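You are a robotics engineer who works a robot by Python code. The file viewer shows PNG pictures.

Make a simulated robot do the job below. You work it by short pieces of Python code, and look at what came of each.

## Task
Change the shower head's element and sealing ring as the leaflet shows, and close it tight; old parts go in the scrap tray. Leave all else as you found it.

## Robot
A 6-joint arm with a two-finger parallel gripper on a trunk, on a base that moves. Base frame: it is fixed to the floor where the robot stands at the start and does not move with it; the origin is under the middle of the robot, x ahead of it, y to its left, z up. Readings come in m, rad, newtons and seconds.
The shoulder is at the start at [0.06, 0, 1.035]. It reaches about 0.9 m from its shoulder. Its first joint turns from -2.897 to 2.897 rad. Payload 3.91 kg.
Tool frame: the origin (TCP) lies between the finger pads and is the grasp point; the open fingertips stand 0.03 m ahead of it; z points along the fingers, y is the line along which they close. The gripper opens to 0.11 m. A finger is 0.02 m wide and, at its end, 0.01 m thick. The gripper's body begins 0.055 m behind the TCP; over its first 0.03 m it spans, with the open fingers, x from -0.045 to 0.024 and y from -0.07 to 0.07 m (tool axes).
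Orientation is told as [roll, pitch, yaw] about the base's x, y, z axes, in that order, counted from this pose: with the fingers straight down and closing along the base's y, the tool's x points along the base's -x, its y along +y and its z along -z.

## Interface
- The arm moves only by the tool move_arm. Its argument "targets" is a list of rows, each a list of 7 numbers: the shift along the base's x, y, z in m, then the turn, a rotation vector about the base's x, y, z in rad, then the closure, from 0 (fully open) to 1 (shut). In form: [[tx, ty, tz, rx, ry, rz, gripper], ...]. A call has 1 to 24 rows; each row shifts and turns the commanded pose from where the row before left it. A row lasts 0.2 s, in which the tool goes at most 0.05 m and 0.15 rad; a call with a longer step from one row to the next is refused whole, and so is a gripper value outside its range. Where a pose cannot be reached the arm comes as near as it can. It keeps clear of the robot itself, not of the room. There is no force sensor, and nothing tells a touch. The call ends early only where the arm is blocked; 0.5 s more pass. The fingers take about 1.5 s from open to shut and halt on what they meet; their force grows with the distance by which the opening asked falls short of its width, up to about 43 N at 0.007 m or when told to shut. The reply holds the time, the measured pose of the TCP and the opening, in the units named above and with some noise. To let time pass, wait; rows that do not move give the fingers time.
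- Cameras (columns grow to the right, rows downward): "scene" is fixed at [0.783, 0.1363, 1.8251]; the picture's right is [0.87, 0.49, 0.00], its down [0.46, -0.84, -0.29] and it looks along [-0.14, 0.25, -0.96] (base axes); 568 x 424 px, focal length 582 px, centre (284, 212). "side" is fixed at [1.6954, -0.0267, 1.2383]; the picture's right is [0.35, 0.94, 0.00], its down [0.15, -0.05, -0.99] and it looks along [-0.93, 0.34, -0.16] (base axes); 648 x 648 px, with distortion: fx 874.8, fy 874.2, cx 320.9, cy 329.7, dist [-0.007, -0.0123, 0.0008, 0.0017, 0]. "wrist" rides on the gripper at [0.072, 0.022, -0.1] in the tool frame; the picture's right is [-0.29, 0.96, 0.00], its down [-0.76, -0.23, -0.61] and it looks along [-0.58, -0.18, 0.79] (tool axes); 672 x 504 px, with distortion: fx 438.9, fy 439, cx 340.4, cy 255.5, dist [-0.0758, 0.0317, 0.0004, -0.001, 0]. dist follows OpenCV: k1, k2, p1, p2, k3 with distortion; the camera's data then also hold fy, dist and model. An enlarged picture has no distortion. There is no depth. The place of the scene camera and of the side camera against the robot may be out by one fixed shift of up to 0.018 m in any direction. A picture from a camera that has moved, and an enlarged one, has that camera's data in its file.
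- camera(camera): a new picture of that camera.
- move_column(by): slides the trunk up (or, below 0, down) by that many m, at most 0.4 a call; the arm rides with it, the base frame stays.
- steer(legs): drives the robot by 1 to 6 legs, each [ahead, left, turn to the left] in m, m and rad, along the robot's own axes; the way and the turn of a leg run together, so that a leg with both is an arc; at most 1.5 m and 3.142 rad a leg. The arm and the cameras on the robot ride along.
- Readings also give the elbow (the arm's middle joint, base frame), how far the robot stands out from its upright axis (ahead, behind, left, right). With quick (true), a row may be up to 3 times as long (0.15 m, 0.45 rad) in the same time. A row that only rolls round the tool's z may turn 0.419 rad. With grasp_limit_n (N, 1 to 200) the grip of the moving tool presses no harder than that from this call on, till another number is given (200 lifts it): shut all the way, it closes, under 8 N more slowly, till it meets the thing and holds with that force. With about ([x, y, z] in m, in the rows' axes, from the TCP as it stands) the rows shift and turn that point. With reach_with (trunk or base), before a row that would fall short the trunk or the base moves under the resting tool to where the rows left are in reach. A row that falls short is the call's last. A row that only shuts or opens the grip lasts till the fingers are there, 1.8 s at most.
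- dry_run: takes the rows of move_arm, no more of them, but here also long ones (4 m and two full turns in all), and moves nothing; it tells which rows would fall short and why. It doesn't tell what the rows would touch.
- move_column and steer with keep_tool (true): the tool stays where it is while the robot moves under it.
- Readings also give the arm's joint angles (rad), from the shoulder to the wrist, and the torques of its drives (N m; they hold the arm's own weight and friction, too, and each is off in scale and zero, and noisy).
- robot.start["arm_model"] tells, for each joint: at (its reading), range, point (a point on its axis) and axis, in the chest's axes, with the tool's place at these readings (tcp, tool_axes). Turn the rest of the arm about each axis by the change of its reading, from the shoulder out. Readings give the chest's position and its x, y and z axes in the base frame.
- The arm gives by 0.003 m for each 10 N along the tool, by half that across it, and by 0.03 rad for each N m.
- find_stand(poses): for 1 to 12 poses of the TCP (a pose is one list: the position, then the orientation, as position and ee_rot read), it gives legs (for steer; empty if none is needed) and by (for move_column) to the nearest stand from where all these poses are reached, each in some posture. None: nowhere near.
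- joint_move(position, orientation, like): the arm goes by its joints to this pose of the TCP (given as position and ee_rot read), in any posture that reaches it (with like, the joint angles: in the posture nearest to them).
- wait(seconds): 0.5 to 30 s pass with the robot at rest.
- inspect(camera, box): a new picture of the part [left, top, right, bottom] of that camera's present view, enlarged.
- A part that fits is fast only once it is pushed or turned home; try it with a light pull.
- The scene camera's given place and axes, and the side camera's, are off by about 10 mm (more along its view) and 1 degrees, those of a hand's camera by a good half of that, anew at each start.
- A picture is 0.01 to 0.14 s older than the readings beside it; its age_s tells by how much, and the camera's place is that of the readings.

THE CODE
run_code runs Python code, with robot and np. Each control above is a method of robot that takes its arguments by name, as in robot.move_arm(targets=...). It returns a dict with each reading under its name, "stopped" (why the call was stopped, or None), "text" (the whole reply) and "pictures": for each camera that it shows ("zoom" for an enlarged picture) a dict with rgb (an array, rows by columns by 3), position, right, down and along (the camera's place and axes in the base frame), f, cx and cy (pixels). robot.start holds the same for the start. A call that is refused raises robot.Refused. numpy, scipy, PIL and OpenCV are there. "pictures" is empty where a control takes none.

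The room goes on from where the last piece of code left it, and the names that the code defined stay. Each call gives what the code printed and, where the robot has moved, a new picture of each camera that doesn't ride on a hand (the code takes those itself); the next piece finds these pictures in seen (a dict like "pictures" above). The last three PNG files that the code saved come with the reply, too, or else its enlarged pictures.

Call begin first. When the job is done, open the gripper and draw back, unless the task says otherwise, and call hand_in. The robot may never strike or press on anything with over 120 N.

Request:
begin()

```text
The code runs in /workdir/runs/start0.
clock: 0.0
position: [0.407, 0.1204, 1.1423]
ee_rot: [-0.002, -0.001, 0.001]
gripper_width: 0.11
joint angles: [-0.332, 0.173, 0.0, 1.461, 0.0, 1.508, 0.332]
joint torques: [0.8, -7.18, 0.32, -7.52, -0.06, -0.04, -0.2]
elbow: [0.0893, 0.0089, 1.3977]
trunk travel left (down, up): [-0.475, 0.115]
robot x, y, heading: [0.0002, 0.0001, 0.001]
stands out: [0.456, 0.296, 0.296, 0.296]
chest position: [0.0005, 0.0008, 1.0356]
chest axes: [[1.0, 0.0, -0.0003], [0.0, 1.0, -0.0007], [0.0003, 0.0007, 1.0]]
at 0 s; pictures: scene, side
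```

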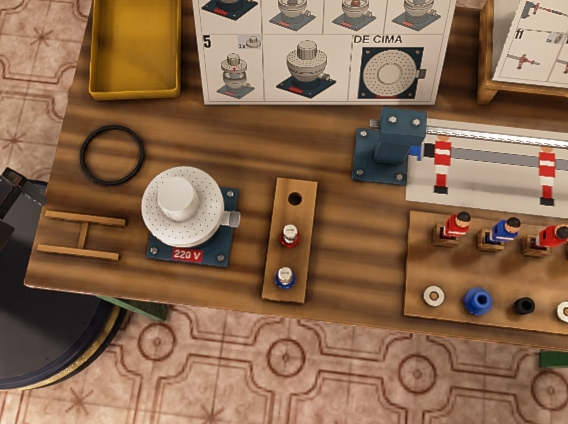

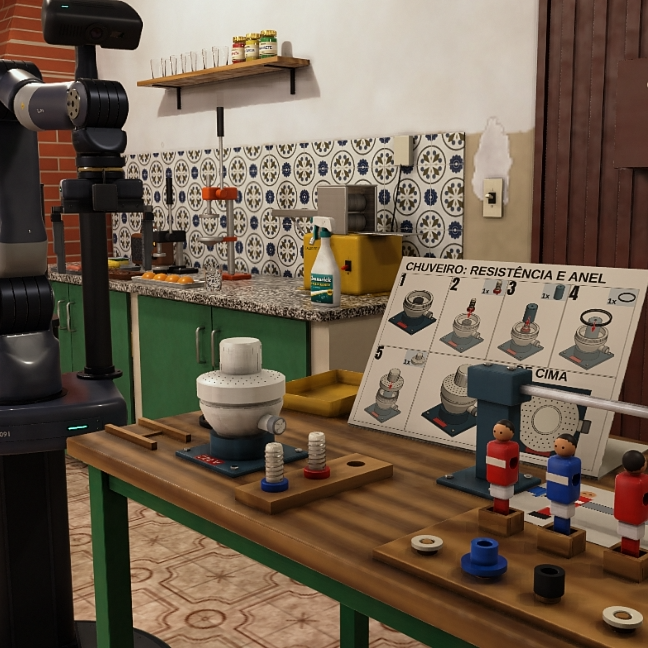

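```python
from PIL import Image
def sv(p,name):
    Image.fromarray(np.asarray(p['rgb']).astype(np.uint8)).save(name)
print(robot.start.keys())
print(robot.start['arm_model'])
r=robot.inspect(camera='side',box=[345,245,648,490]); sv(r['pictures']['zoom'],'a.png')
print(r['text'])
r=robot.inspect(camera='scene',box=[20,100,340,320]); sv(r['pictures']['zoom'],'b.png')
r=robot.camera(camera='wrist'); sv(r['pictures']['wrist'],'c.png')
print({k:v for k,v in r['pictures']['wrist'].items() if k!='rgb'})
```

```text
dict_keys(['stopped', 'text', 'clock', 'position', 'ee_rot', 'gripper_width', 'joint angles', 'joint torques', 'elbow', 'trunk travel left (down, up)', 'robot x, y, heading', 'stands out', 'chest position', 'chest axes', 'pictures', 'arm_model'])
{'at': [-0.33091, 0.17296, 0.0, 1.46119, -0.00017, 1.50744, 0.33091], 'range': [[-2.86234, 2.86234], [-1.46608, 2.05949], [0.0, 0.0], [0.03491, 2.6529], [-2.86234, 2.86234], [-2.00713, 2.00713], [-3.00197, 3.00197]], 'point': [[0.0597, -0.0006, -0.1654], [0.0597, -0.0007, 0.0002], [0.0774, 0.0053, 0.1078], [0.0908, 0.0098, 0.3639], [0.1905, 0.0441, 0.3272], [0.4062, 0.1182, 0.3129], [0.4062, 0.1182, 0.2429]], 'axis': [[0.0003, 0.0007, -1.0], [-0.3249, 0.9457, 0.0005], [0.0, 0.0, 0.0], [-0.3249, 0.9457, 0.0005], [0.9439, 0.3243, -0.0627], [-0.3249, 0.9457, 0.0004], [0.0004, 0.0006, -1.0]], 'slides': [False, False, False, False, False, False, False], 'tcp': [0.4063, 0.1183, 0.1079], 'tool_axes': [[-1.0, 0.0, -0.0004], [0.0, 1.0, 0.0006], [0.0004, 0.0006, -1.0]]}
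2.14 times; it has an f, cx and cy of its own
{'position': array([0.3359, 0.141 , 1.2419]), 'right': array([ 0.2911,  0.9567, -0.0016]), 'down': array([ 0.7598, -0.2302,  0.6081]), 'along': array([ 0.5813, -0.1781, -0.7939]), 'f': 438.9, 'cx': 340.4, 'cy': 255.5, 'fy': 439.0, 'dist': array([-0.0758,  0.0317,  0.0004, -0.001 ,  0.    ]), 'model': 'radial', 'age_s': 0.087}
at 0 s; pictures: a.png, b.png, c.png
```

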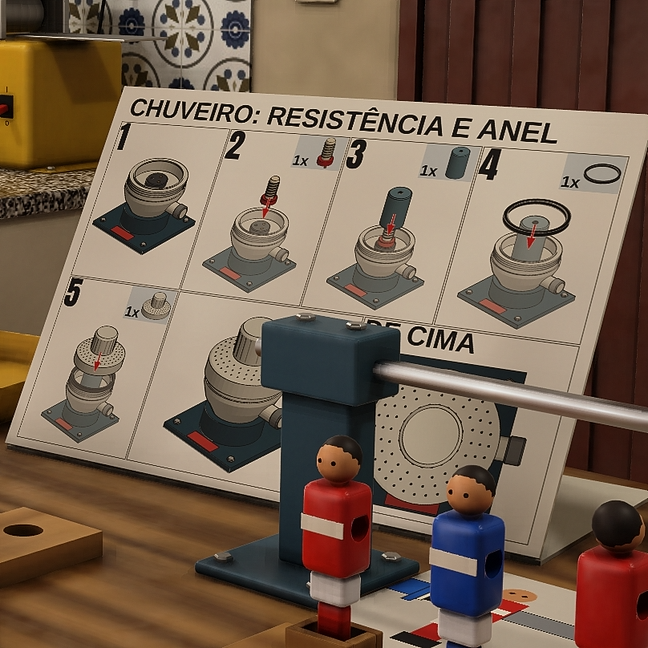

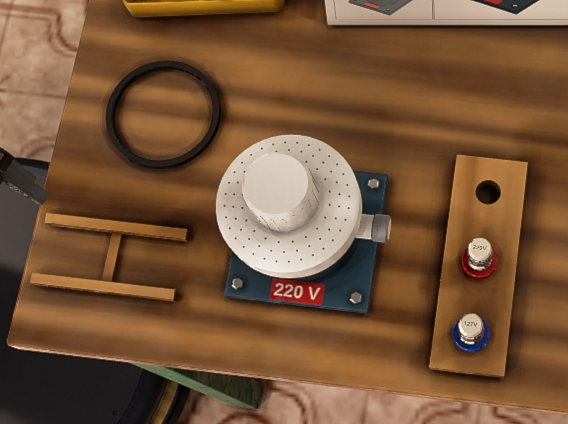

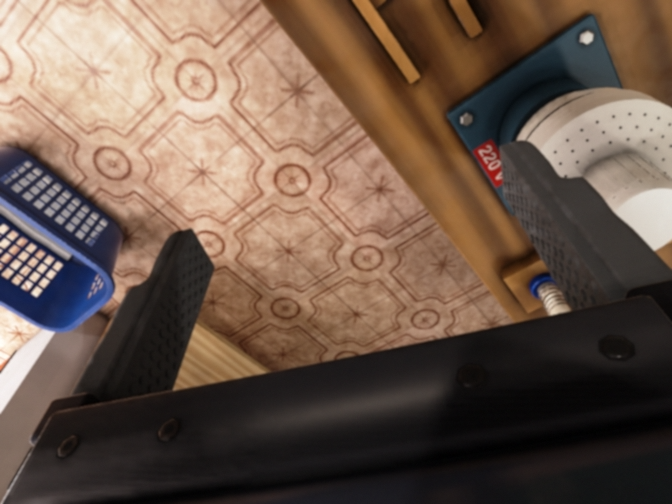

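```python
r=robot.inspect(camera='side',box=[380,265,510,385]); sv(r['pictures']['zoom'],'a.png')
r=robot.inspect(camera='side',box=[490,265,648,385]); sv(r['pictures']['zoom'],'b.png')
r=robot.inspect(camera='side',box=[160,320,350,510]); sv(r['pictures']['zoom'],'c.png')
```

```text
at 0 s; pictures: a.png, b.png, c.png
```

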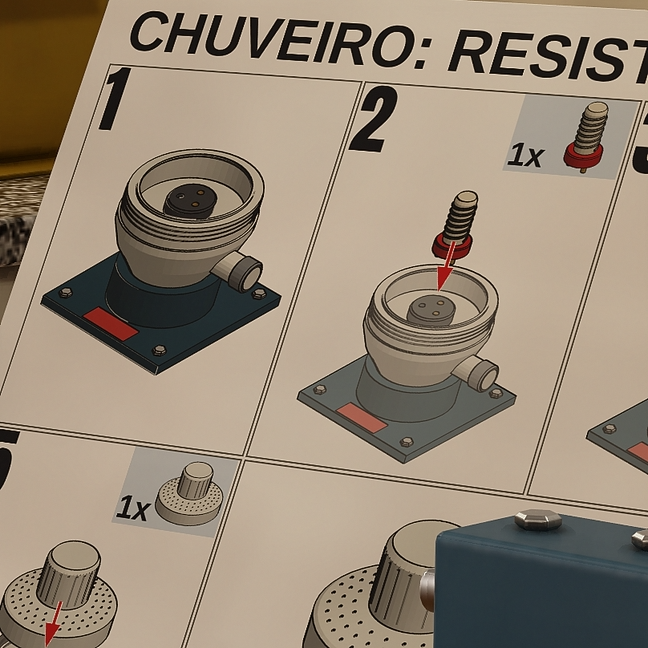

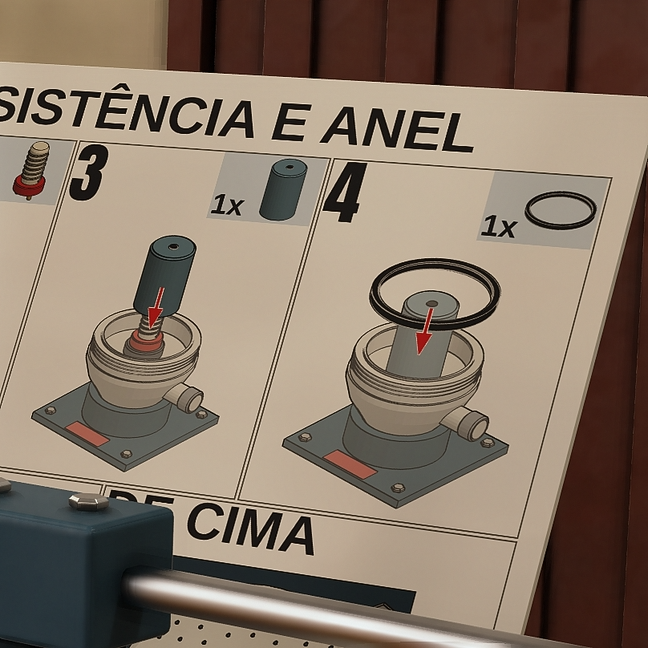

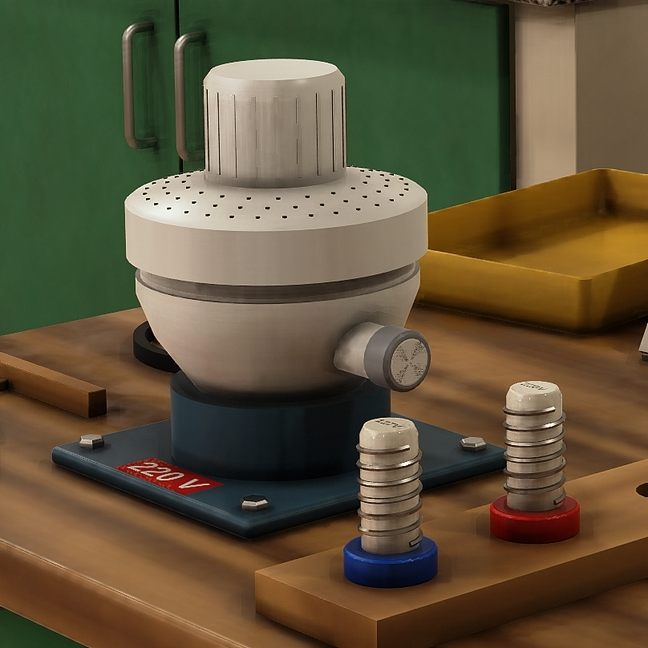

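```python
r=robot.inspect(camera='scene',box=[190,0,460,120]); sv(r['pictures']['zoom'],'a.png')
r=robot.inspect(camera='scene',box=[240,170,360,310]); sv(r['pictures']['zoom'],'b.png')
r=robot.inspect(camera='side',box=[60,380,220,490]); sv(r['pictures']['zoom'],'c.png')
for k,p in robot.start['pictures'].items(): print(k,{a:v for a,v in p.items() if a!='rgb'})
```

```text
scene {'position': array([0.783 , 0.1363, 1.8251]), 'right': array([0.8743, 0.4854, 0.    ]), 'down': array([ 0.4648, -0.8373, -0.288 ]), 'along': array([-0.1398,  0.2518, -0.9576]), 'f': 582.5, 'cx': 284.0, 'cy': 212.0, 'age_s': 0.102}
wrist {'position': array([0.3359, 0.141 , 1.2419]), 'right': array([ 0.2911,  0.9567, -0.0016]), 'down': array([ 0.7598, -0.2302,  0.6081]), 'along': array([ 0.5813, -0.1781, -0.7939]), 'f': 438.9, 'cx': 340.4, 'cy': 255.5, 'fy': 439.0, 'dist': array([-0.0758,  0.0317,  0.0004, -0.001 ,  0.    ]), 'model': 'radial', 'age_s': 0.087}
side {'position': array([ 1.6954, -0.0267,  1.2383]), 'right': array([0.3476, 0.9376, 0.    ]), 'down': array([ 0.1472, -0.0546, -0.9876]), 'along': array([-0.926 ,  0.3433, -0.157 ]), 'f': 874.8, 'cx': 320.9, 'cy': 329.7, 'fy': 874.2, 'dist': array([-0.007 , -0.0123,  0.0008,  0.0017,  0.    ]), 'model': 'radial', 'age_s': 0.116}
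at 0 s; pictures: a.png, b.png, c.png
```

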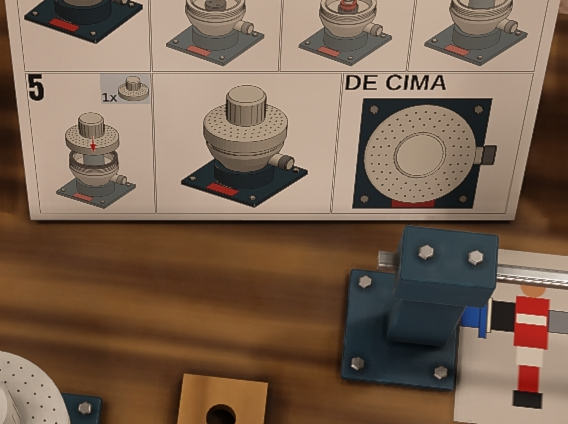

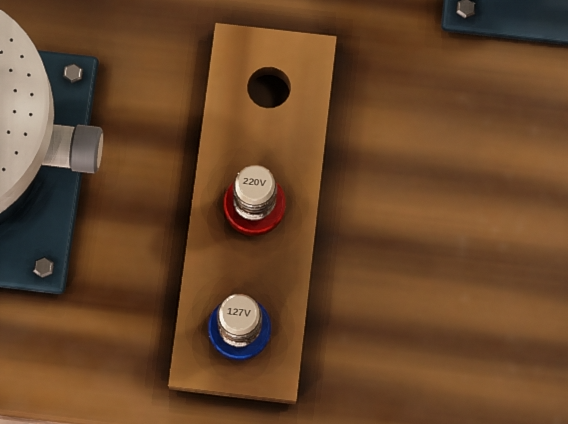

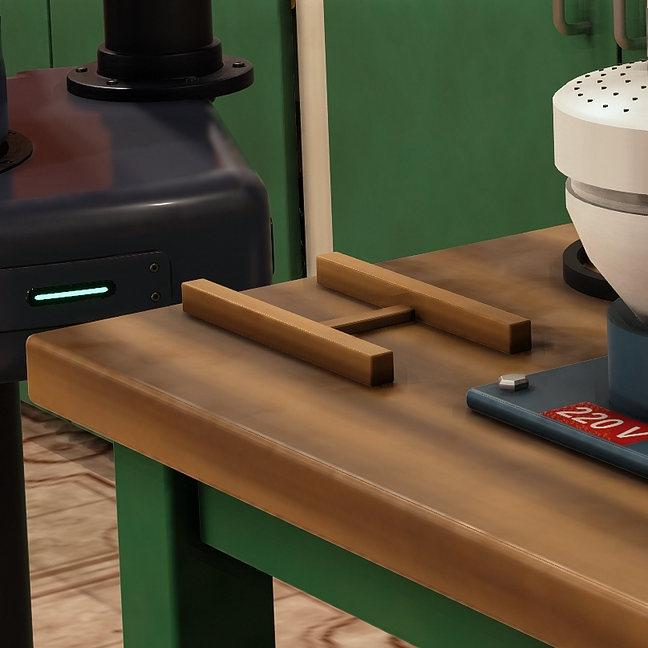

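```python
import cv2
from scipy.spatial.transform import Rotation as Rot
def Kd(p):
    K=np.array([[p['f'],0,p['cx']],[0,p.get('fy',p['f']),p['cy']],[0,0,1.]])
    d=np.array(p.get('dist',np.zeros(5)),float) if p.get('dist',None) is not None else np.zeros(5)
    return K,d
def Rc(p): return np.array([p['right'],p['down'],p['along']],float)
def ray(p,u,v):
    K,d=Kd(p)
    x=cv2.undistortPoints(np.array([[[u,v]]],float),K,d)[0,0]
    w=Rc(p).T@np.array([x[0],x[1],1.]); return np.array(p['position'],float),w/np.linalg.norm(w)
def proj(p,X):
    K,d=Kd(p); X=np.atleast_2d(np.array(X,float))
    Xc=(Rc(p)@(X-np.array(p['position'])).T).T
    return cv2.projectPoints(Xc,np.zeros(3),np.zeros(3),K,d)[0][:,0]
def onz(p,u,v,z):
    o,w=ray(p,u,v); return o+w*(z-o[2])/w[2]
def tri(*obs):
    A=np.zeros((3,3));b=np.zeros(3);rs=[]
    for p,u,v in obs:
        o,w=ray(p,u,v);M=np.eye(3)-np.outer(w,w);A+=M;b+=M@o;rs.append((o,M))
    X=np.linalg.solve(A,b)
    return X,[round(float(np.linalg.norm(M@(X-o))),4) for o,M in rs]
np.set_printoptions(precision=4,suppress=True,linewidth=150)
sc=robot.start['pictures']['scene'];sd=robot.start['pictures']['side']
zs=robot.inspect(camera='scene',box=[20,100,340,320])['pictures']['zoom']
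zd=robot.inspect(camera='side',box=[160,320,350,510])['pictures']['zoom']
print('knob top',tri((zs,275,182),(zd,274,70)))
print('red top',tri((zs,479,247),(zd,534,388)))
print('blue top',tri((zs,470,324),(zd,389,425)))
print('bolt FL',tri((zs,236,283),(zd,91,439)))
print('bolt FR',tri((zs,355,297),(zd,254,499)))
print('bolt BR',tri((zs,373,183),(zd,473,440)))
print('table corner',tri((sc,25,285),(sd,67,437)))
print('rack corner',tri((zs,430,368),(zd,256,570)))
print('rack corner',tri((zs,505,375),(zd,379,618)))
```

```text
knob top (array([0.5153, 0.2918, 1.0296]), [0.0023, 0.0023])
red top (array([0.6742, 0.3483, 0.9304]), [0.0022, 0.0022])
blue top (array([0.701 , 0.2831, 0.9301]), [0.0025, 0.0025])
bolt FL (array([0.4828, 0.2191, 0.8697]), [0.0033, 0.0033])
bolt FR (array([0.5883, 0.2623, 0.8705]), [0.0031, 0.0031])
bolt BR (array([0.5459, 0.3682, 0.8717]), [0.0027, 0.0027])
table corner (array([0.3254, 0.0647, 0.8598]), [0.0047, 0.0047])
rack corner (array([0.6836, 0.238 , 0.8753]), [0.0031, 0.0031])
rack corner (array([0.7468, 0.2656, 0.8753]), [0.0033, 0.0033])
at 0 s; pictures: 011_zoom.png, 012_zoom.png
```

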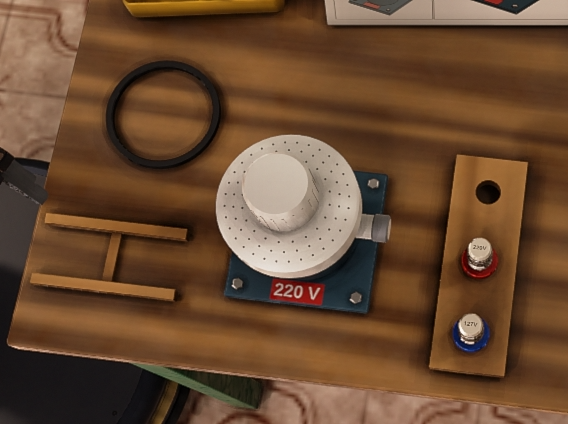

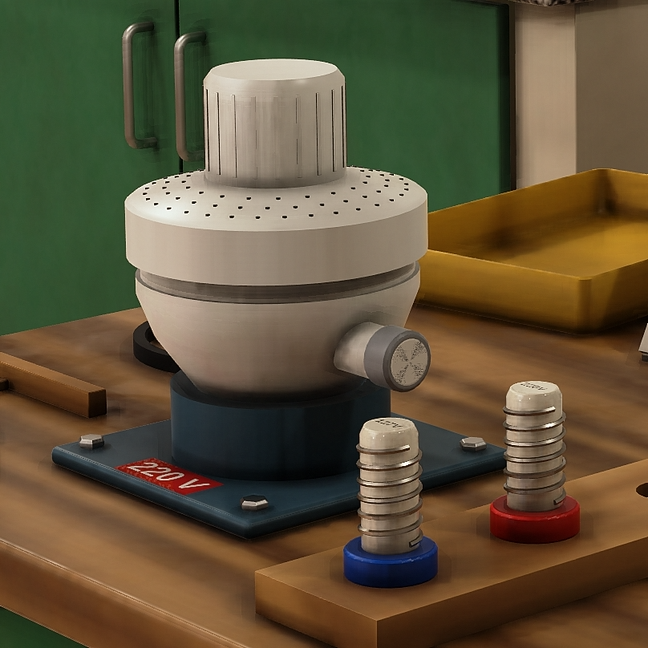

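```python
for n,(u,v,z) in dict(ring=(112,154,.862),H=(83,235,.865),trayFL=(89,96,.885),trayFR=(181,96,.885),trayL=(95,0,.885),leafL=(204,104,.86),leafR=(436,104,.86),hole=(295,198,.875),post=(403,125,1.0)).items(): print(n,onz(sc,u,v,z))
R0=np.diag([-1.,1,-1])
def Rof(e): return Rot.from_euler('xyz',e).as_matrix()@R0
def eof(R): return Rot.from_matrix(R@R0).as_euler('xyz')
def Ry(yaw): return Rof([0,0,yaw])
S=dict(p=np.array([0.407,0.1204,1.1423]),R=Rof([0,0,0.]),g=0.0,last=robot.start)
def show(r):
    print('t',r['clock'],'pos',np.array(r['position']),'rot',np.array(r['ee_rot']),'w',r['gripper_width'],'stop',r['stopped'],'\n   q',np.array(r['joint angles']),'tq',np.array(r['joint torques']))
def send(rows,verbose=True,**kw):
    rows=[list(map(float,x)) for x in rows]
    for i in range(0,len(rows),24):
        ch=rows[i:i+24]
        r=robot.move_arm(targets=ch,**kw)
        S['last']=r
        for x in ch:
            S['p']=S['p']+np.array(x[:3]);S['R']=Rot.from_rotvec(x[3:6]).as_matrix()@S['R'];S['g']=x[6]
        if r['stopped']:
            print('STOPPED',r['text']); S['p']=np.array(r['position']);S['R']=Rof(r['ee_rot']);break
    if verbose: show(r)
    return r
def goto(p=None,R=None,g=None,v=0.03,w=0.12,verbose=True,**kw):
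    p=S['p'] if p is None else np.array(p,float);R=S['R'] if R is None else R;g=S['g'] if g is None else g
    d=p-S['p'];rv=Rot.from_matrix(R@S['R'].T).as_rotvec()
    n=int(max(1,np.ceil(np.linalg.norm(d)/v),np.ceil(np.linalg.norm(rv)/w)))
    return send([[*(d/n),*(rv/n),g]]*n,verbose=verbose,**kw)
def grip(g,**kw): return send([[0,0,0,0,0,0,g]],**kw)
def gw(w): return float(np.clip(1-w/0.11,0,1))
views={}
def snap(name,save=True):
    r=robot.camera(camera='wrist');p=r['pictures']['wrist']
    p['tcp']=np.array(r.get('position',S['last']['position']));p['rot']=np.array(r.get('ee_rot',S['last']['ee_rot']))
    views[name]=p
    if save: sv(p,name+'.png')
    return p
r=goto([0.40,0.20,1.20],Ry(0.39))
print(r['text'])
p=snap('v0'); print(robot.camera(camera='wrist').keys())
```

```text
ring [0.3224 0.3352 0.862 ]
H [0.3637 0.1871 0.865 ]
trayFL [0.2347 0.4037 0.885 ]
trayFR [0.3789 0.4837 0.885 ]
trayL [0.1297 0.5762 0.885 ]
leafL [0.4136 0.4996 0.86  ]
leafR [0.7853 0.7059 0.86  ]
hole [0.6486 0.4172 0.875 ]
post [0.7554 0.5657 1.    ]
t 1.4 pos [0.4021 0.2004 1.1984] rot [-0.001  0.003  0.387] w 0.11 stop None 
   q [-0.531  0.244  0.     1.21  -0.002  1.689  0.143] tq [ 1.37 -8.55  0.37 -7.41  0.01 -0.12 -0.19]
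clock: 1.4
position: [0.4021, 0.2004, 1.1984]
ee_rot: [-0.001, 0.003, 0.387]
gripper_width: 0.11
joint angles: [-0.531, 0.244, 0.0, 1.21, -0.002, 1.689, 0.143]
joint torques: [1.37, -8.55, 0.37, -7.41, 0.01, -0.12, -0.19]
elbow: [0.1095, 0.0296, 1.3917]
joints allow a turn about the tool's z of: [2.793, -3.142]
trunk travel left (down, up): [-0.475, 0.115]
robot x, y, heading: [0.0002, 0.0001, 0.001]
stands out: [0.455, 0.296, 0.296, 0.296]
chest position: [0.0006, 0.0009, 1.0356]
chest axes: [[1.0, 0.0, -0.0004], [0.0, 1.0, -0.0008], [0.0004, 0.0008, 1.0]]
dict_keys(['stopped', 'text', 'taken', 'pictures'])
at 1 s; pictures: scene, side, v0.png
```

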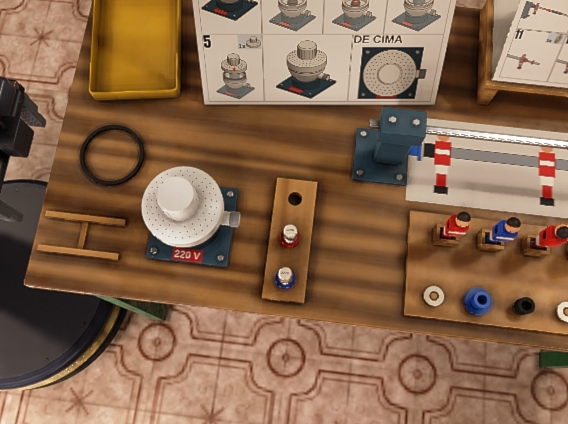

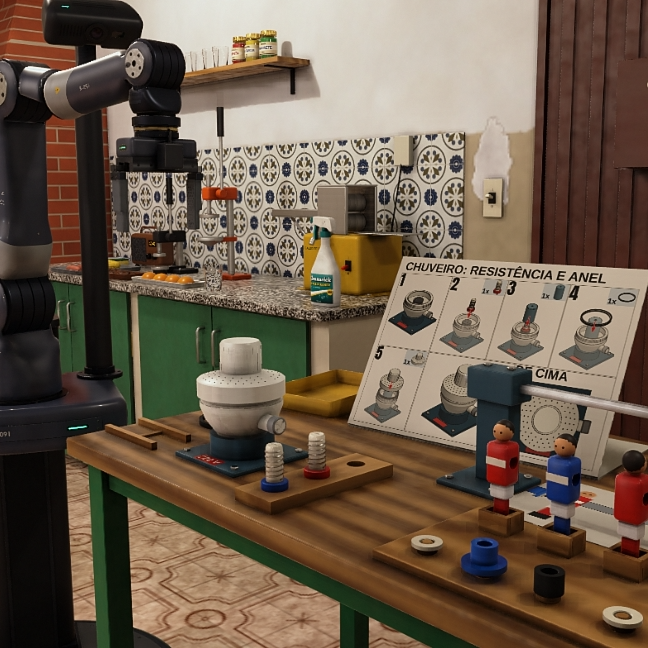

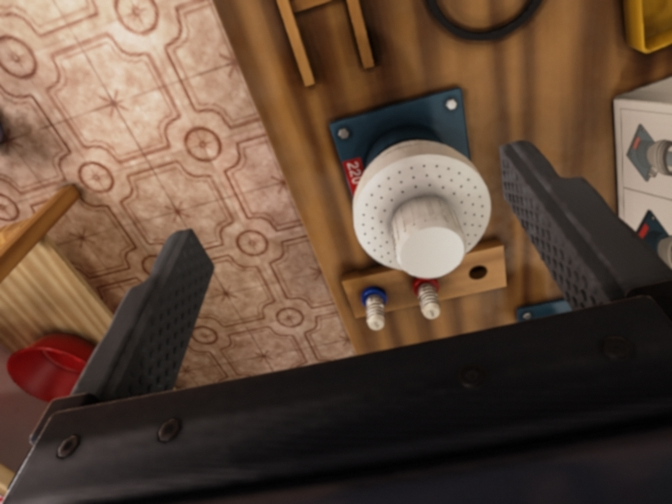

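```python
def gyaw(yaw,p=None,g=None,v=0.03,w=0.3,verbose=True,**kw):
    # move with explicit (unwrapped) yaw
    p=S['p'] if p is None else np.array(p,float);g=S['g'] if g is None else g
    d=p-S['p'];dy=yaw-S['yaw']
    if np.linalg.norm(d)>1e-6: w=min(w,0.14)
    n=int(max(1,np.ceil(np.linalg.norm(d)/v),np.ceil(abs(dy)/w)))
    r=send([[*(d/n),0,0,dy/n,g]]*n,verbose=verbose,**kw); S['yaw']=yaw
    return r
S['yaw']=0.39
def readavg(n=3):
    P=[];E=[]
    for i in range(n):
        r=robot.wait(seconds=0.5);P.append(r['position']);E.append(r['ee_rot'])
    S['last']=r
    return np.array(P),np.array(E)
gyaw(0.39,[0.49,0.28,1.14]); P,E=readavg(5);print(P,E)
snap('v1')
print(robot.camera(camera='wrist')['taken'])
gyaw(1.96,[0.515+0.0,0.27,1.14]); snap('v2')
gyaw(-1.18,[0.505,0.315,1.14]); snap('v3')
```

```text
t 3.5 pos [0.4913 0.2792 1.1407] rot [-0.001  0.002  0.385] w 0.11 stop None 
   q [-0.572  0.579  0.     0.932  0.     1.632  0.188] tq [  0.82 -12.43   0.5   -7.51  -0.09   0.03  -0.18]
[[0.4914 0.2792 1.1406]
 [0.4914 0.2793 1.1405]
 [0.4914 0.2793 1.1406]
 [0.4914 0.2793 1.1406]
 [0.4914 0.2793 1.1406]] [[-0.001  0.003  0.385]
 [-0.001  0.003  0.385]
 [-0.001  0.003  0.385]
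 [-0.001  0.003  0.385]
 [-0.001  0.003  0.385]]

t 9.0 pos [0.5148 0.2677 1.1425] rot [0.001 0.    1.966] w 0.11 stop None 
   q [-0.532  0.627  0.     0.855  0.002  1.656 -1.433] tq [  0.18 -13.05   0.44  -7.43  -0.08  -0.13  -0.2 ]
t 14.0 pos [0.5054 0.3143 1.139 ] rot [ 0.001  0.    -1.178] w 0.11 stop None 
   q [-0.613  0.681  0.     0.773  0.     1.684  1.792] tq [  0.23 -13.38   0.33  -7.97  -0.15  -0.09  -0.22]
at 14 s; pictures: scene, side, v1.png, v2.png, v3.png
```

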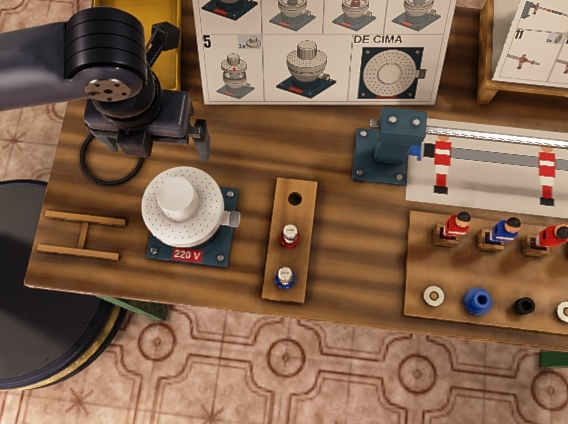

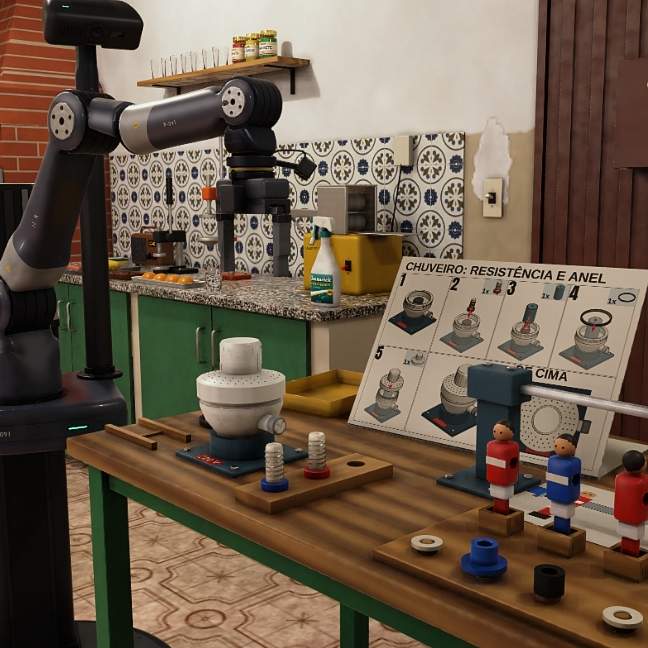

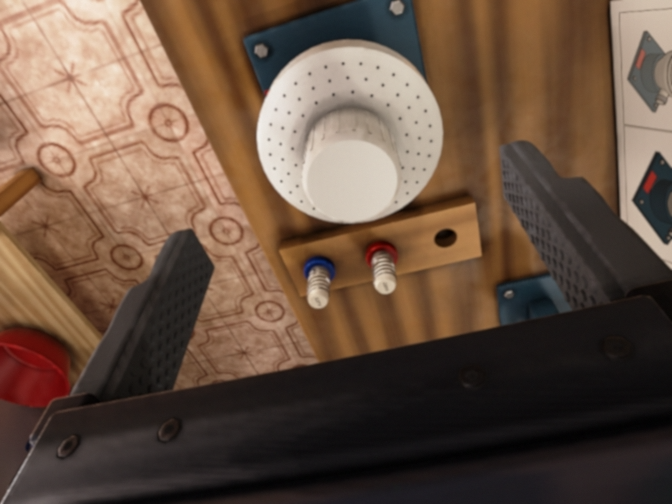

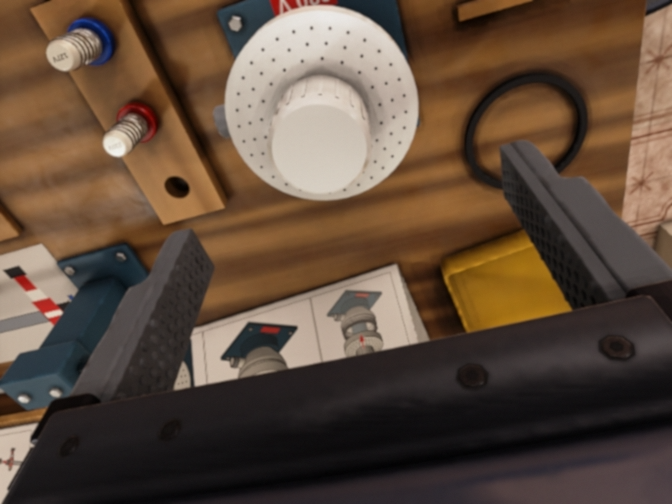

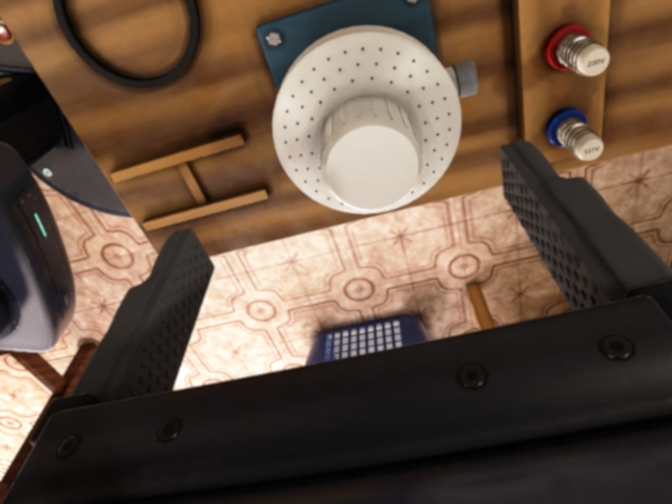

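```python
gyaw(-1.18,[0.50,0.36,1.22]); snap('v4')
gyaw(0.39,[0.50,0.28,1.22]); 
goto([0.53,0.30,1.17],Rof([0,0.45,0.39])); snap('v5')
goto([0.54,0.22,1.16],Rof([0.4,0.3,0.39])); snap('v6')
```

```text
t 15.2 pos [0.5019 0.3574 1.2126] rot [ 0.003 -0.002 -1.176] w 0.11 stop None 
   q [-0.679  0.831  0.     0.297 -0.002  2.011  1.855] tq [  0.92 -15.33   0.32  -7.14  -0.01  -0.16  -0.21]
t 17.9 pos [0.5014 0.2775 1.2153] rot [0.008 0.003 0.393] w 0.11 stop None 
   q [-0.555  0.628  0.     0.632  0.009  1.88   0.161] tq [  0.69 -12.76   0.4   -7.66  -0.11   0.05  -0.2 ]
t 18.6 pos [0.5073 0.2801 1.2023] rot [0.002 0.111 0.392] w 0.11 stop None 
   q [-0.55   0.735  0.     0.504  0.023  2.011  0.168] tq [ -0.02 -14.71   0.4   -7.79  -0.09   0.21  -0.14]
t 20.0 pos [0.5162 0.2003 1.1926] rot [ 0.384 -0.016  0.26 ] w 0.11 stop None 
   q [-0.258  0.51   0.     0.929  0.386  1.679  0.042] tq [  0.12 -11.43   0.32  -7.88   0.25   0.02  -0.14]
at 20 s; pictures: scene, side, v4.png, v5.png, v6.png
```

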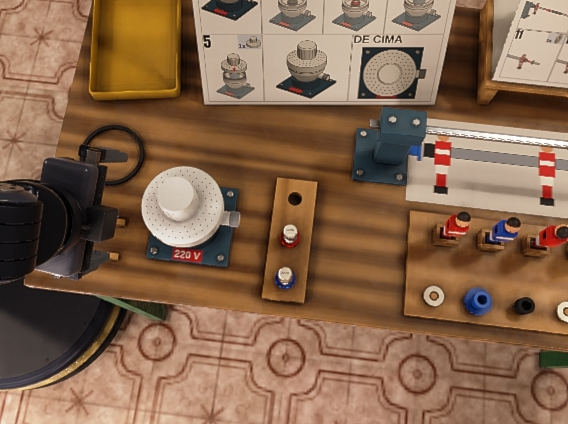

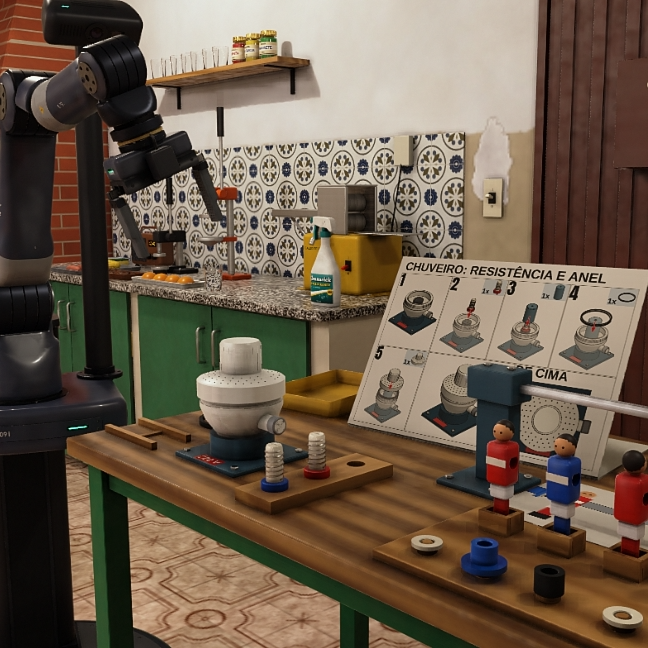

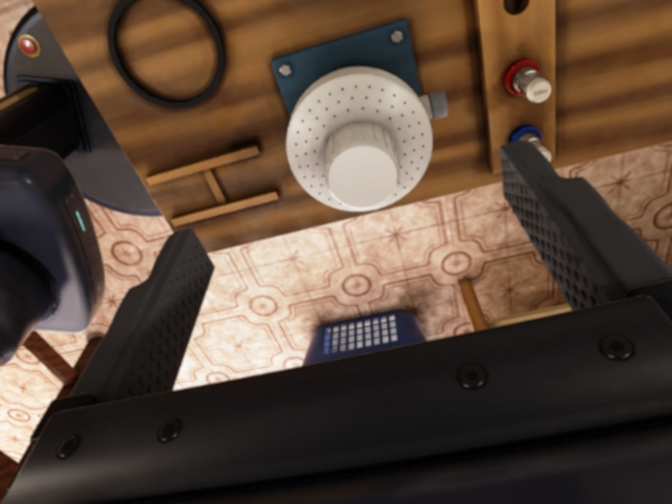

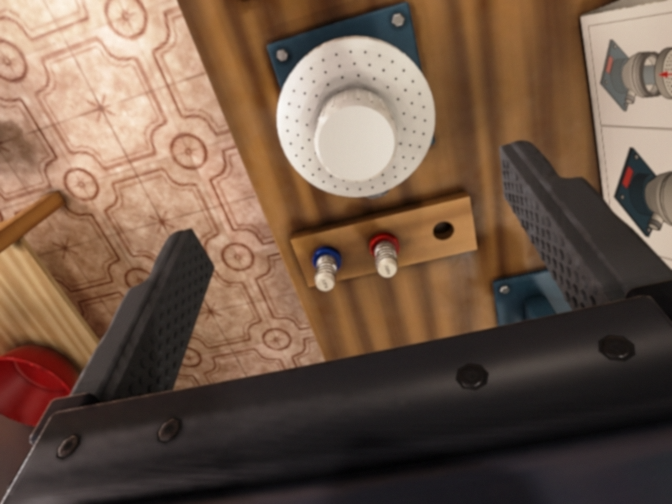

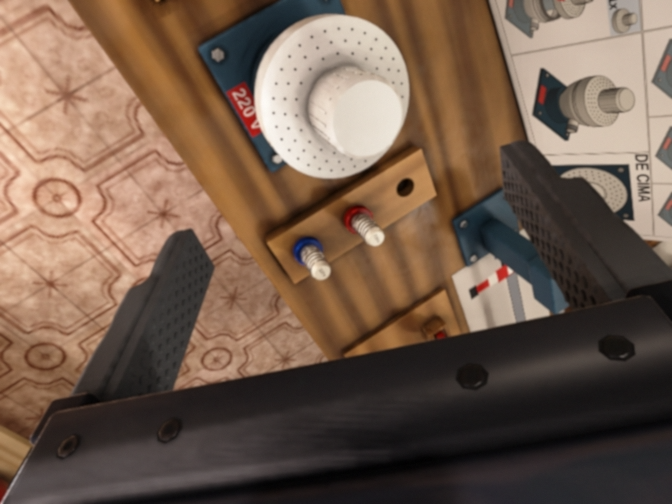

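```python
goto([0.50,0.34,1.17],Rof([-0.35,0.3,0.39])); snap('v7')
goto([0.50,0.28,1.2],Rof([0,0.0,0.39])); S['yaw']=0.39
gyaw(1.96,[0.54,0.22,1.2]); snap('v8')
gyaw(3.2,[0.58,0.30,1.18]); snap('v9')
```

```text
t 22.5 pos [0.4772 0.321  1.2003] rot [-0.33  -0.018  0.501] w 0.11 stop None 
   q [-0.777  0.674  0.     0.637 -0.339  1.887  0.18 ] tq [  1.23 -13.44   0.32  -7.29  -0.38  -0.03  -0.2 ]
t 23.8 pos [0.4772 0.2625 1.23  ] rot [ 0.004 -0.342  0.392] w 0.11 stop None 
   q [-0.581  0.326  0.     1.052 -0.058  1.424  0.187] tq [ 0.16 -9.49  0.43 -8.26 -0.2  -0.34 -0.16]
t 26.5 pos [0.5181 0.2006 1.2299] rot [ 0.006 -0.339  1.964] w 0.11 stop None 
   q [-0.276  0.574  0.     0.707  0.354  1.887 -1.583] tq [  0.   -12.07   0.26  -7.68   0.22   0.04  -0.16]
t 27.6 pos [0.5282 0.2195 1.2235] rot [-0.003 -0.343  2.253] w 0.11 stop None 
   q [-0.312  0.688  0.     0.543  0.354  2.011 -1.806] tq [ -0.42 -13.35   0.37  -7.6    0.2    0.14  -0.15]
at 28 s; pictures: scene, side, v7.png, v8.png, v9.png
```

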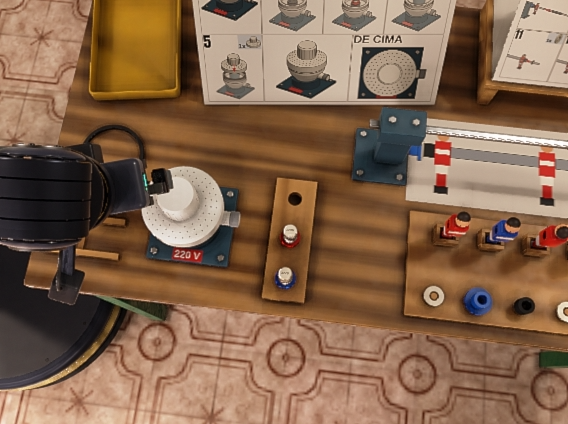

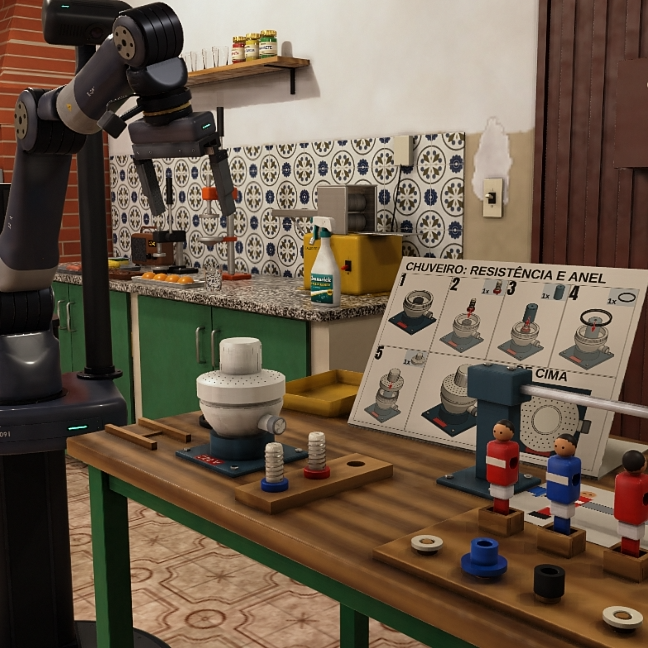

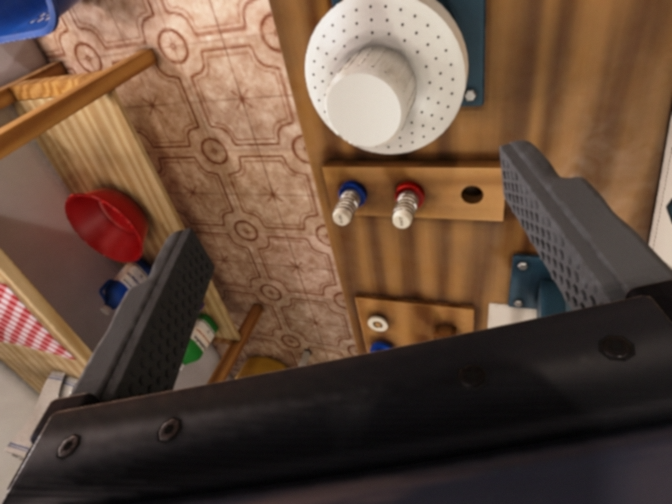

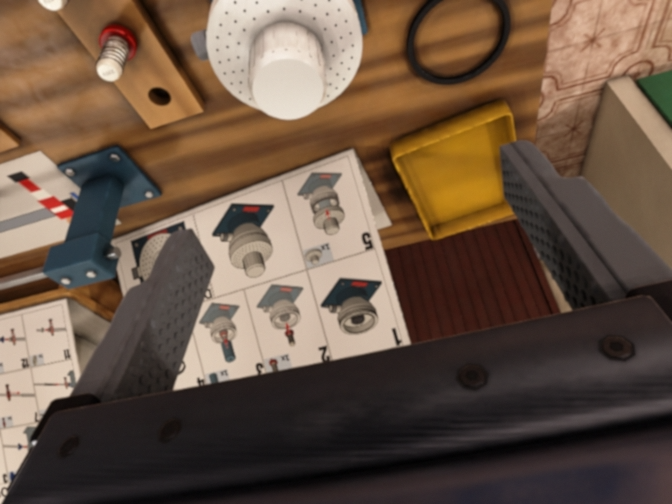

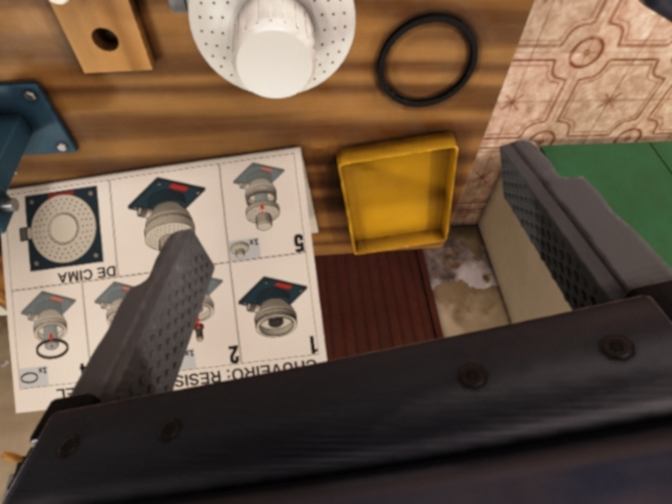

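```python
print(S['last']['text'])
def sync():
    r=S['last'];S['p']=np.array(r['position']);S['R']=Rof(r['ee_rot'])
def send(rows,verbose=True,**kw):
    rows=[list(map(float,x)) for x in rows]
    for i in range(0,len(rows),24):
        ch=rows[i:i+24]
        r=robot.move_arm(targets=ch,**kw)
        S['last']=r
        for x in ch:
            S['p']=S['p']+np.array(x[:3]);S['R']=Rot.from_rotvec(x[3:6]).as_matrix()@S['R'];S['g']=x[6]
        extra=[l for l in r['text'].split('\n') if not any(l.startswith(k) for k in ['clock','position','ee_rot','gripper_width','joint','elbow','trunk travel','robot x','stands out','chest'])]
        if r['stopped'] or extra:
            print('NOTE',r['stopped'],extra)
        if r['stopped'] or any('short' in l for l in extra):
            sync(); show(r); raise RuntimeError('fell short/stopped')
    if verbose: show(r)
    return r
sync()
r=goto([0.46,0.2,1.19],Rof([0,0,1.96])); S['yaw']=1.96
print(r['text'])
for n,v,(u,w),z in [('basket','v3',(410,317),0.15),('basket','v3',(325,330),0.15),('basket','v4',(405,312),0.15),('leg','v3',(475,285),0.0),('leg','v0',(75,190),0.0),('leg','v7',(155,57),0.0),('leg2','v7',(260,307),0.0)]:
    print(n,onz(views[v],u,w,z))
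p=robot.start['pictures']['wrist']
for u,w in [(120,235),(20,150),(60,330)]: print(onz(p,u,w,0.0),onz(p,u,w,0.25))
```

```text
clock: 27.6
position: [0.5282, 0.2195, 1.2235]
ee_rot: [-0.003, -0.343, 2.253]
gripper_width: 0.11
joint angles: [-0.312, 0.688, 0.0, 0.543, 0.354, 2.011, -1.806]
joint torques: [-0.42, -13.35, 0.37, -7.6, 0.2, 0.14, -0.15]
elbow: [0.2584, 0.0629, 1.3352]
out of reach, approached as far as the arm can: row 3 (row 3: joint 5 at its end (1 is at the shoulder); short by 0.009 m and 0.122 rad)
joints allow a turn about the tool's z of: [4.712, -1.047]
trunk travel left (down, up): [-0.475, 0.115]
robot x, y, heading: [0.0002, 0.0001, 0.001]
stands out: [0.628, 0.296, 0.296, 0.296]
chest position: [0.0022, 0.0012, 1.0348]
chest axes: [[1.0, 0.0, -0.001], [0.0, 1.0, -0.0008], [0.001, 0.0008, 1.0]]
t 29.0 pos [0.4614 0.1983 1.1929] rot [0.002 0.001 1.962] w 0.11 stop None 
   q [-0.459  0.384  0.     1.056  0.     1.702 -1.503] tq [ 1.18 -9.88  0.38 -7.79 -0.02  0.06 -0.21]
clock: 29.0
position: [0.4614, 0.1983, 1.1929]
ee_rot: [0.002, 0.001, 1.962]
gripper_width: 0.11
joint angles: [-0.459, 0.384, 0.0, 1.056, 0.0, 1.702, -1.503]
joint torques: [1.18, -9.88, 0.38, -7.79, -0.02, 0.06, -0.21]
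elbow: [0.1593, 0.0459, 1.3838]
joints allow a turn about the tool's z of: [4.363, -1.396]
trunk travel left (down, up): [-0.475, 0.115]
robot x, y, heading: [0.0002, 0.0001, 0.001]
stands out: [0.529, 0.296, 0.296, 0.296]
chest position: [0.0018, 0.0013, 1.0348]
chest axes: [[1.0, 0.0, -0.0006], [0.0, 1.0, -0.0009], [0.0006, 0.0009, 1.0]]
basket [ 0.8521 -0.6904  0.15  ]
basket [ 0.5595 -0.7836  0.15  ]
basket [ 0.8552 -0.6939  0.15  ]
leg [ 1.1143 -0.6487  0.    ]
leg [ 1.1192 -0.6467  0.    ]
leg [ 1.1288 -0.6417  0.    ]
leg2 [ 2.3495 -0.1774  0.    ]
[ 0.935  -0.8493  0.    ] [ 0.8144 -0.6499  0.25  ]
[ 0.5626 -0.968   0.    ] [ 0.5169 -0.7447  0.25  ]
[ 1.2809 -1.388   0.    ] [ 1.0906 -1.0802  0.25  ]
at 29 s; pictures: scene, side
```

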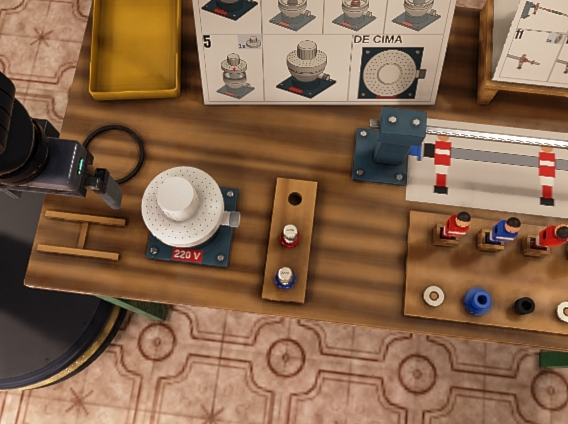

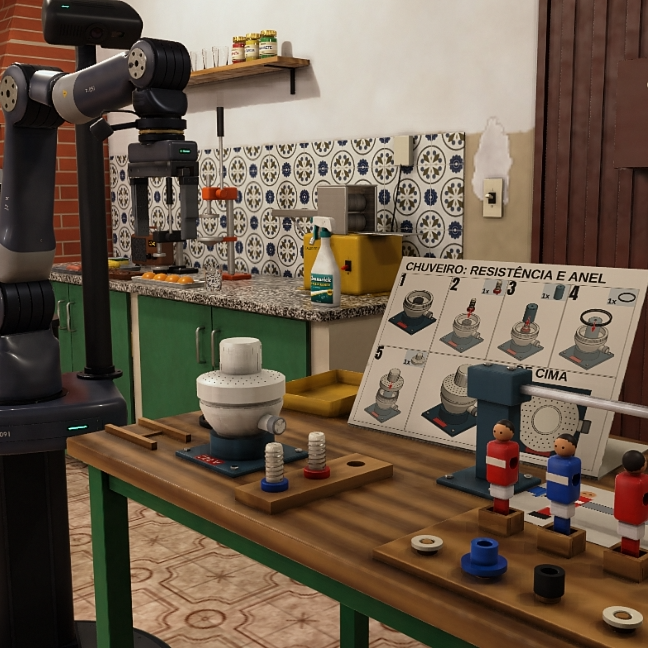

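```python
gyaw(0.0,[0.38,0.0,1.2])
gyaw(-1.2,[0.30,-0.22,1.2]); snap('f1')
gyaw(-2.2,[0.2,-0.25,1.2]); snap('f2')
for n in ['f1','f2']:
    p=views[n];im=np.ascontiguousarray(p['rgb']).astype(np.uint8).copy()
    for c in [(0.073,-0.19),(0.323,-0.298),(0.563,-0.199)]:
        a=np.linspace(0,2*np.pi,80);X=np.c_[c[0]+.3*np.cos(a),c[1]+.3*np.sin(a),0*a]
        for u,v in proj(p,X):
            if 0<=u<672 and 0<=v<504: cv2.circle(im,(int(u),int(v)),1,(0,255,0),-1)
    Image.fromarray(im).save(n+'.png')
```

```text
t 32.9 pos [0.3786 0.0004 1.1997] rot [0.001 0.    0.   ] w 0.11 stop None 
   q [ 0.002  0.031  0.     1.433  0.     1.677 -0.002] tq [ 0.34 -5.24  0.35 -7.86 -0.12 -0.06 -0.16]
t 35.3 pos [ 0.3002 -0.2188  1.1982] rot [-0.003  0.002 -1.197] w 0.11 stop None 
   q [0.745 0.052 0.    1.419 0.    1.674 0.454] tq [ 0.06 -5.88  0.38 -7.39 -0.16 -0.15 -0.23]
t 37.4 pos [ 0.1984 -0.2502  1.2006] rot [ 0.008  0.004 -2.194] w 0.11 stop None 
   q [ 1.073 -0.058  0.     1.511  0.009  1.684  1.121] tq [ 0.69 -3.88  0.4  -7.42 -0.13 -0.14 -0.22]
at 37 s; pictures: scene, side, f1.png, f2.png
```

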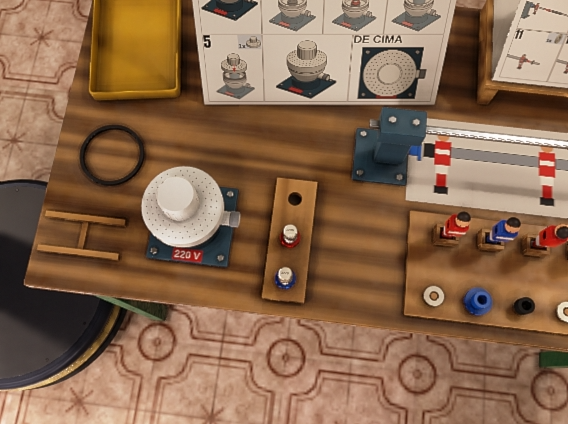

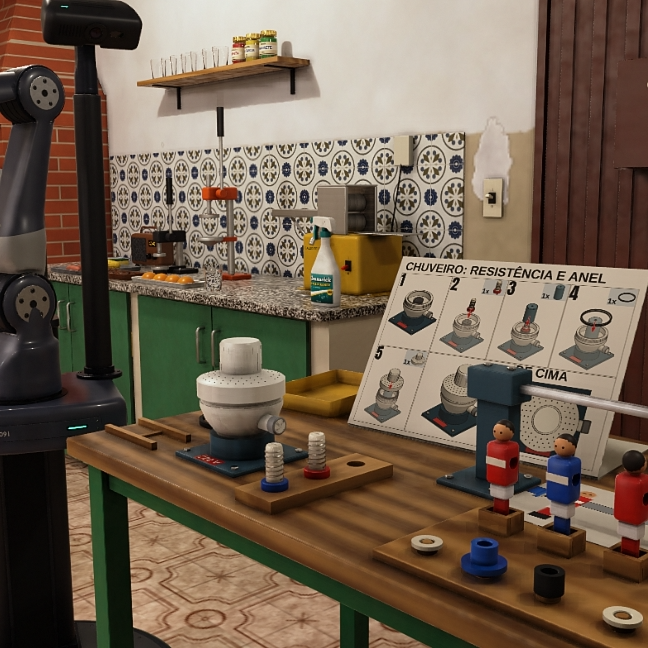

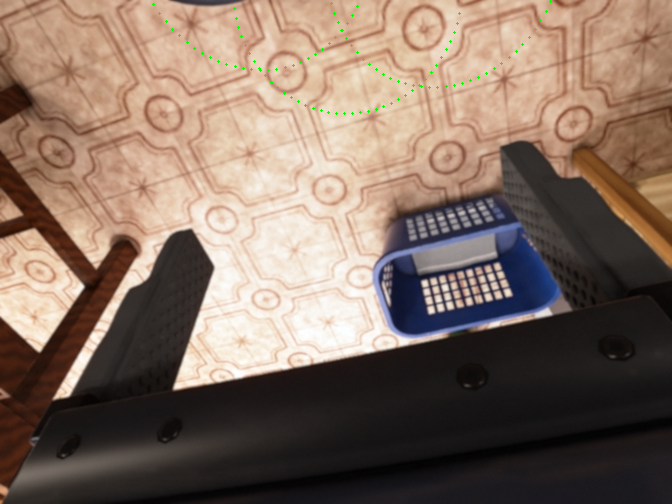

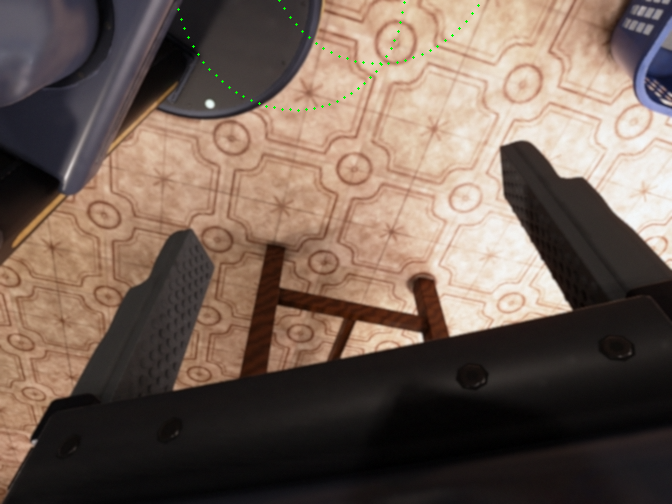

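```python
gyaw(-1.0,[0.30,-0.15,1.2],verbose=False)
gyaw(0.0,[0.36,0.0,1.17])
r=robot.move_column(by=0.07);S['last']=r;show(r)
r=robot.steer(legs=[[0.073,-0.19,0],[0.25,-0.108,0]]);S['last']=r;print(r['text'])
```

```text
t 41.8 pos [0.3581 0.0002 1.1709] rot [ 0.002  0.004 -0.001] w 0.11 stop None 
   q [ 0.002 -0.021  0.     1.569  0.003  1.599 -0.002] tq [ 1.21 -4.86  0.43 -7.57  0.   -0.11 -0.24]
t 43.2 pos [0.3583 0.0013 1.24  ] rot [0.002 0.007 0.   ] w 0.11 stop None 
   q [-0.002 -0.021  0.     1.564  0.002  1.606  0.002] tq [ 0.92 -4.96  0.51 -7.83 -0.07  0.08 -0.21]
clock: 46.4
position: [0.6813, -0.2995, 1.2406]
ee_rot: [0.001, 0.008, -0.004]
gripper_width: 0.11
joint angles: [0.0, -0.023, 0.0, 1.562, 0.002, 1.609, 0.0]
joint torques: [0.22, -4.14, 0.39, -7.74, -0.15, -0.13, -0.15]
elbow: [0.3462, -0.3029, 1.465]
trunk travel left (down, up): [-0.542, 0.048]
robot x, y, heading: [0.3227, -0.2982, -0.007]
stands out: [0.403, 0.296, 0.296, 0.296]
chest position: [0.3241, -0.3005, 1.1019]
chest axes: [[1.0, -0.0037, 0.0002], [0.0037, 1.0, -0.0006], [-0.0002, 0.0006, 1.0]]
at 46 s; pictures: scene, side
```

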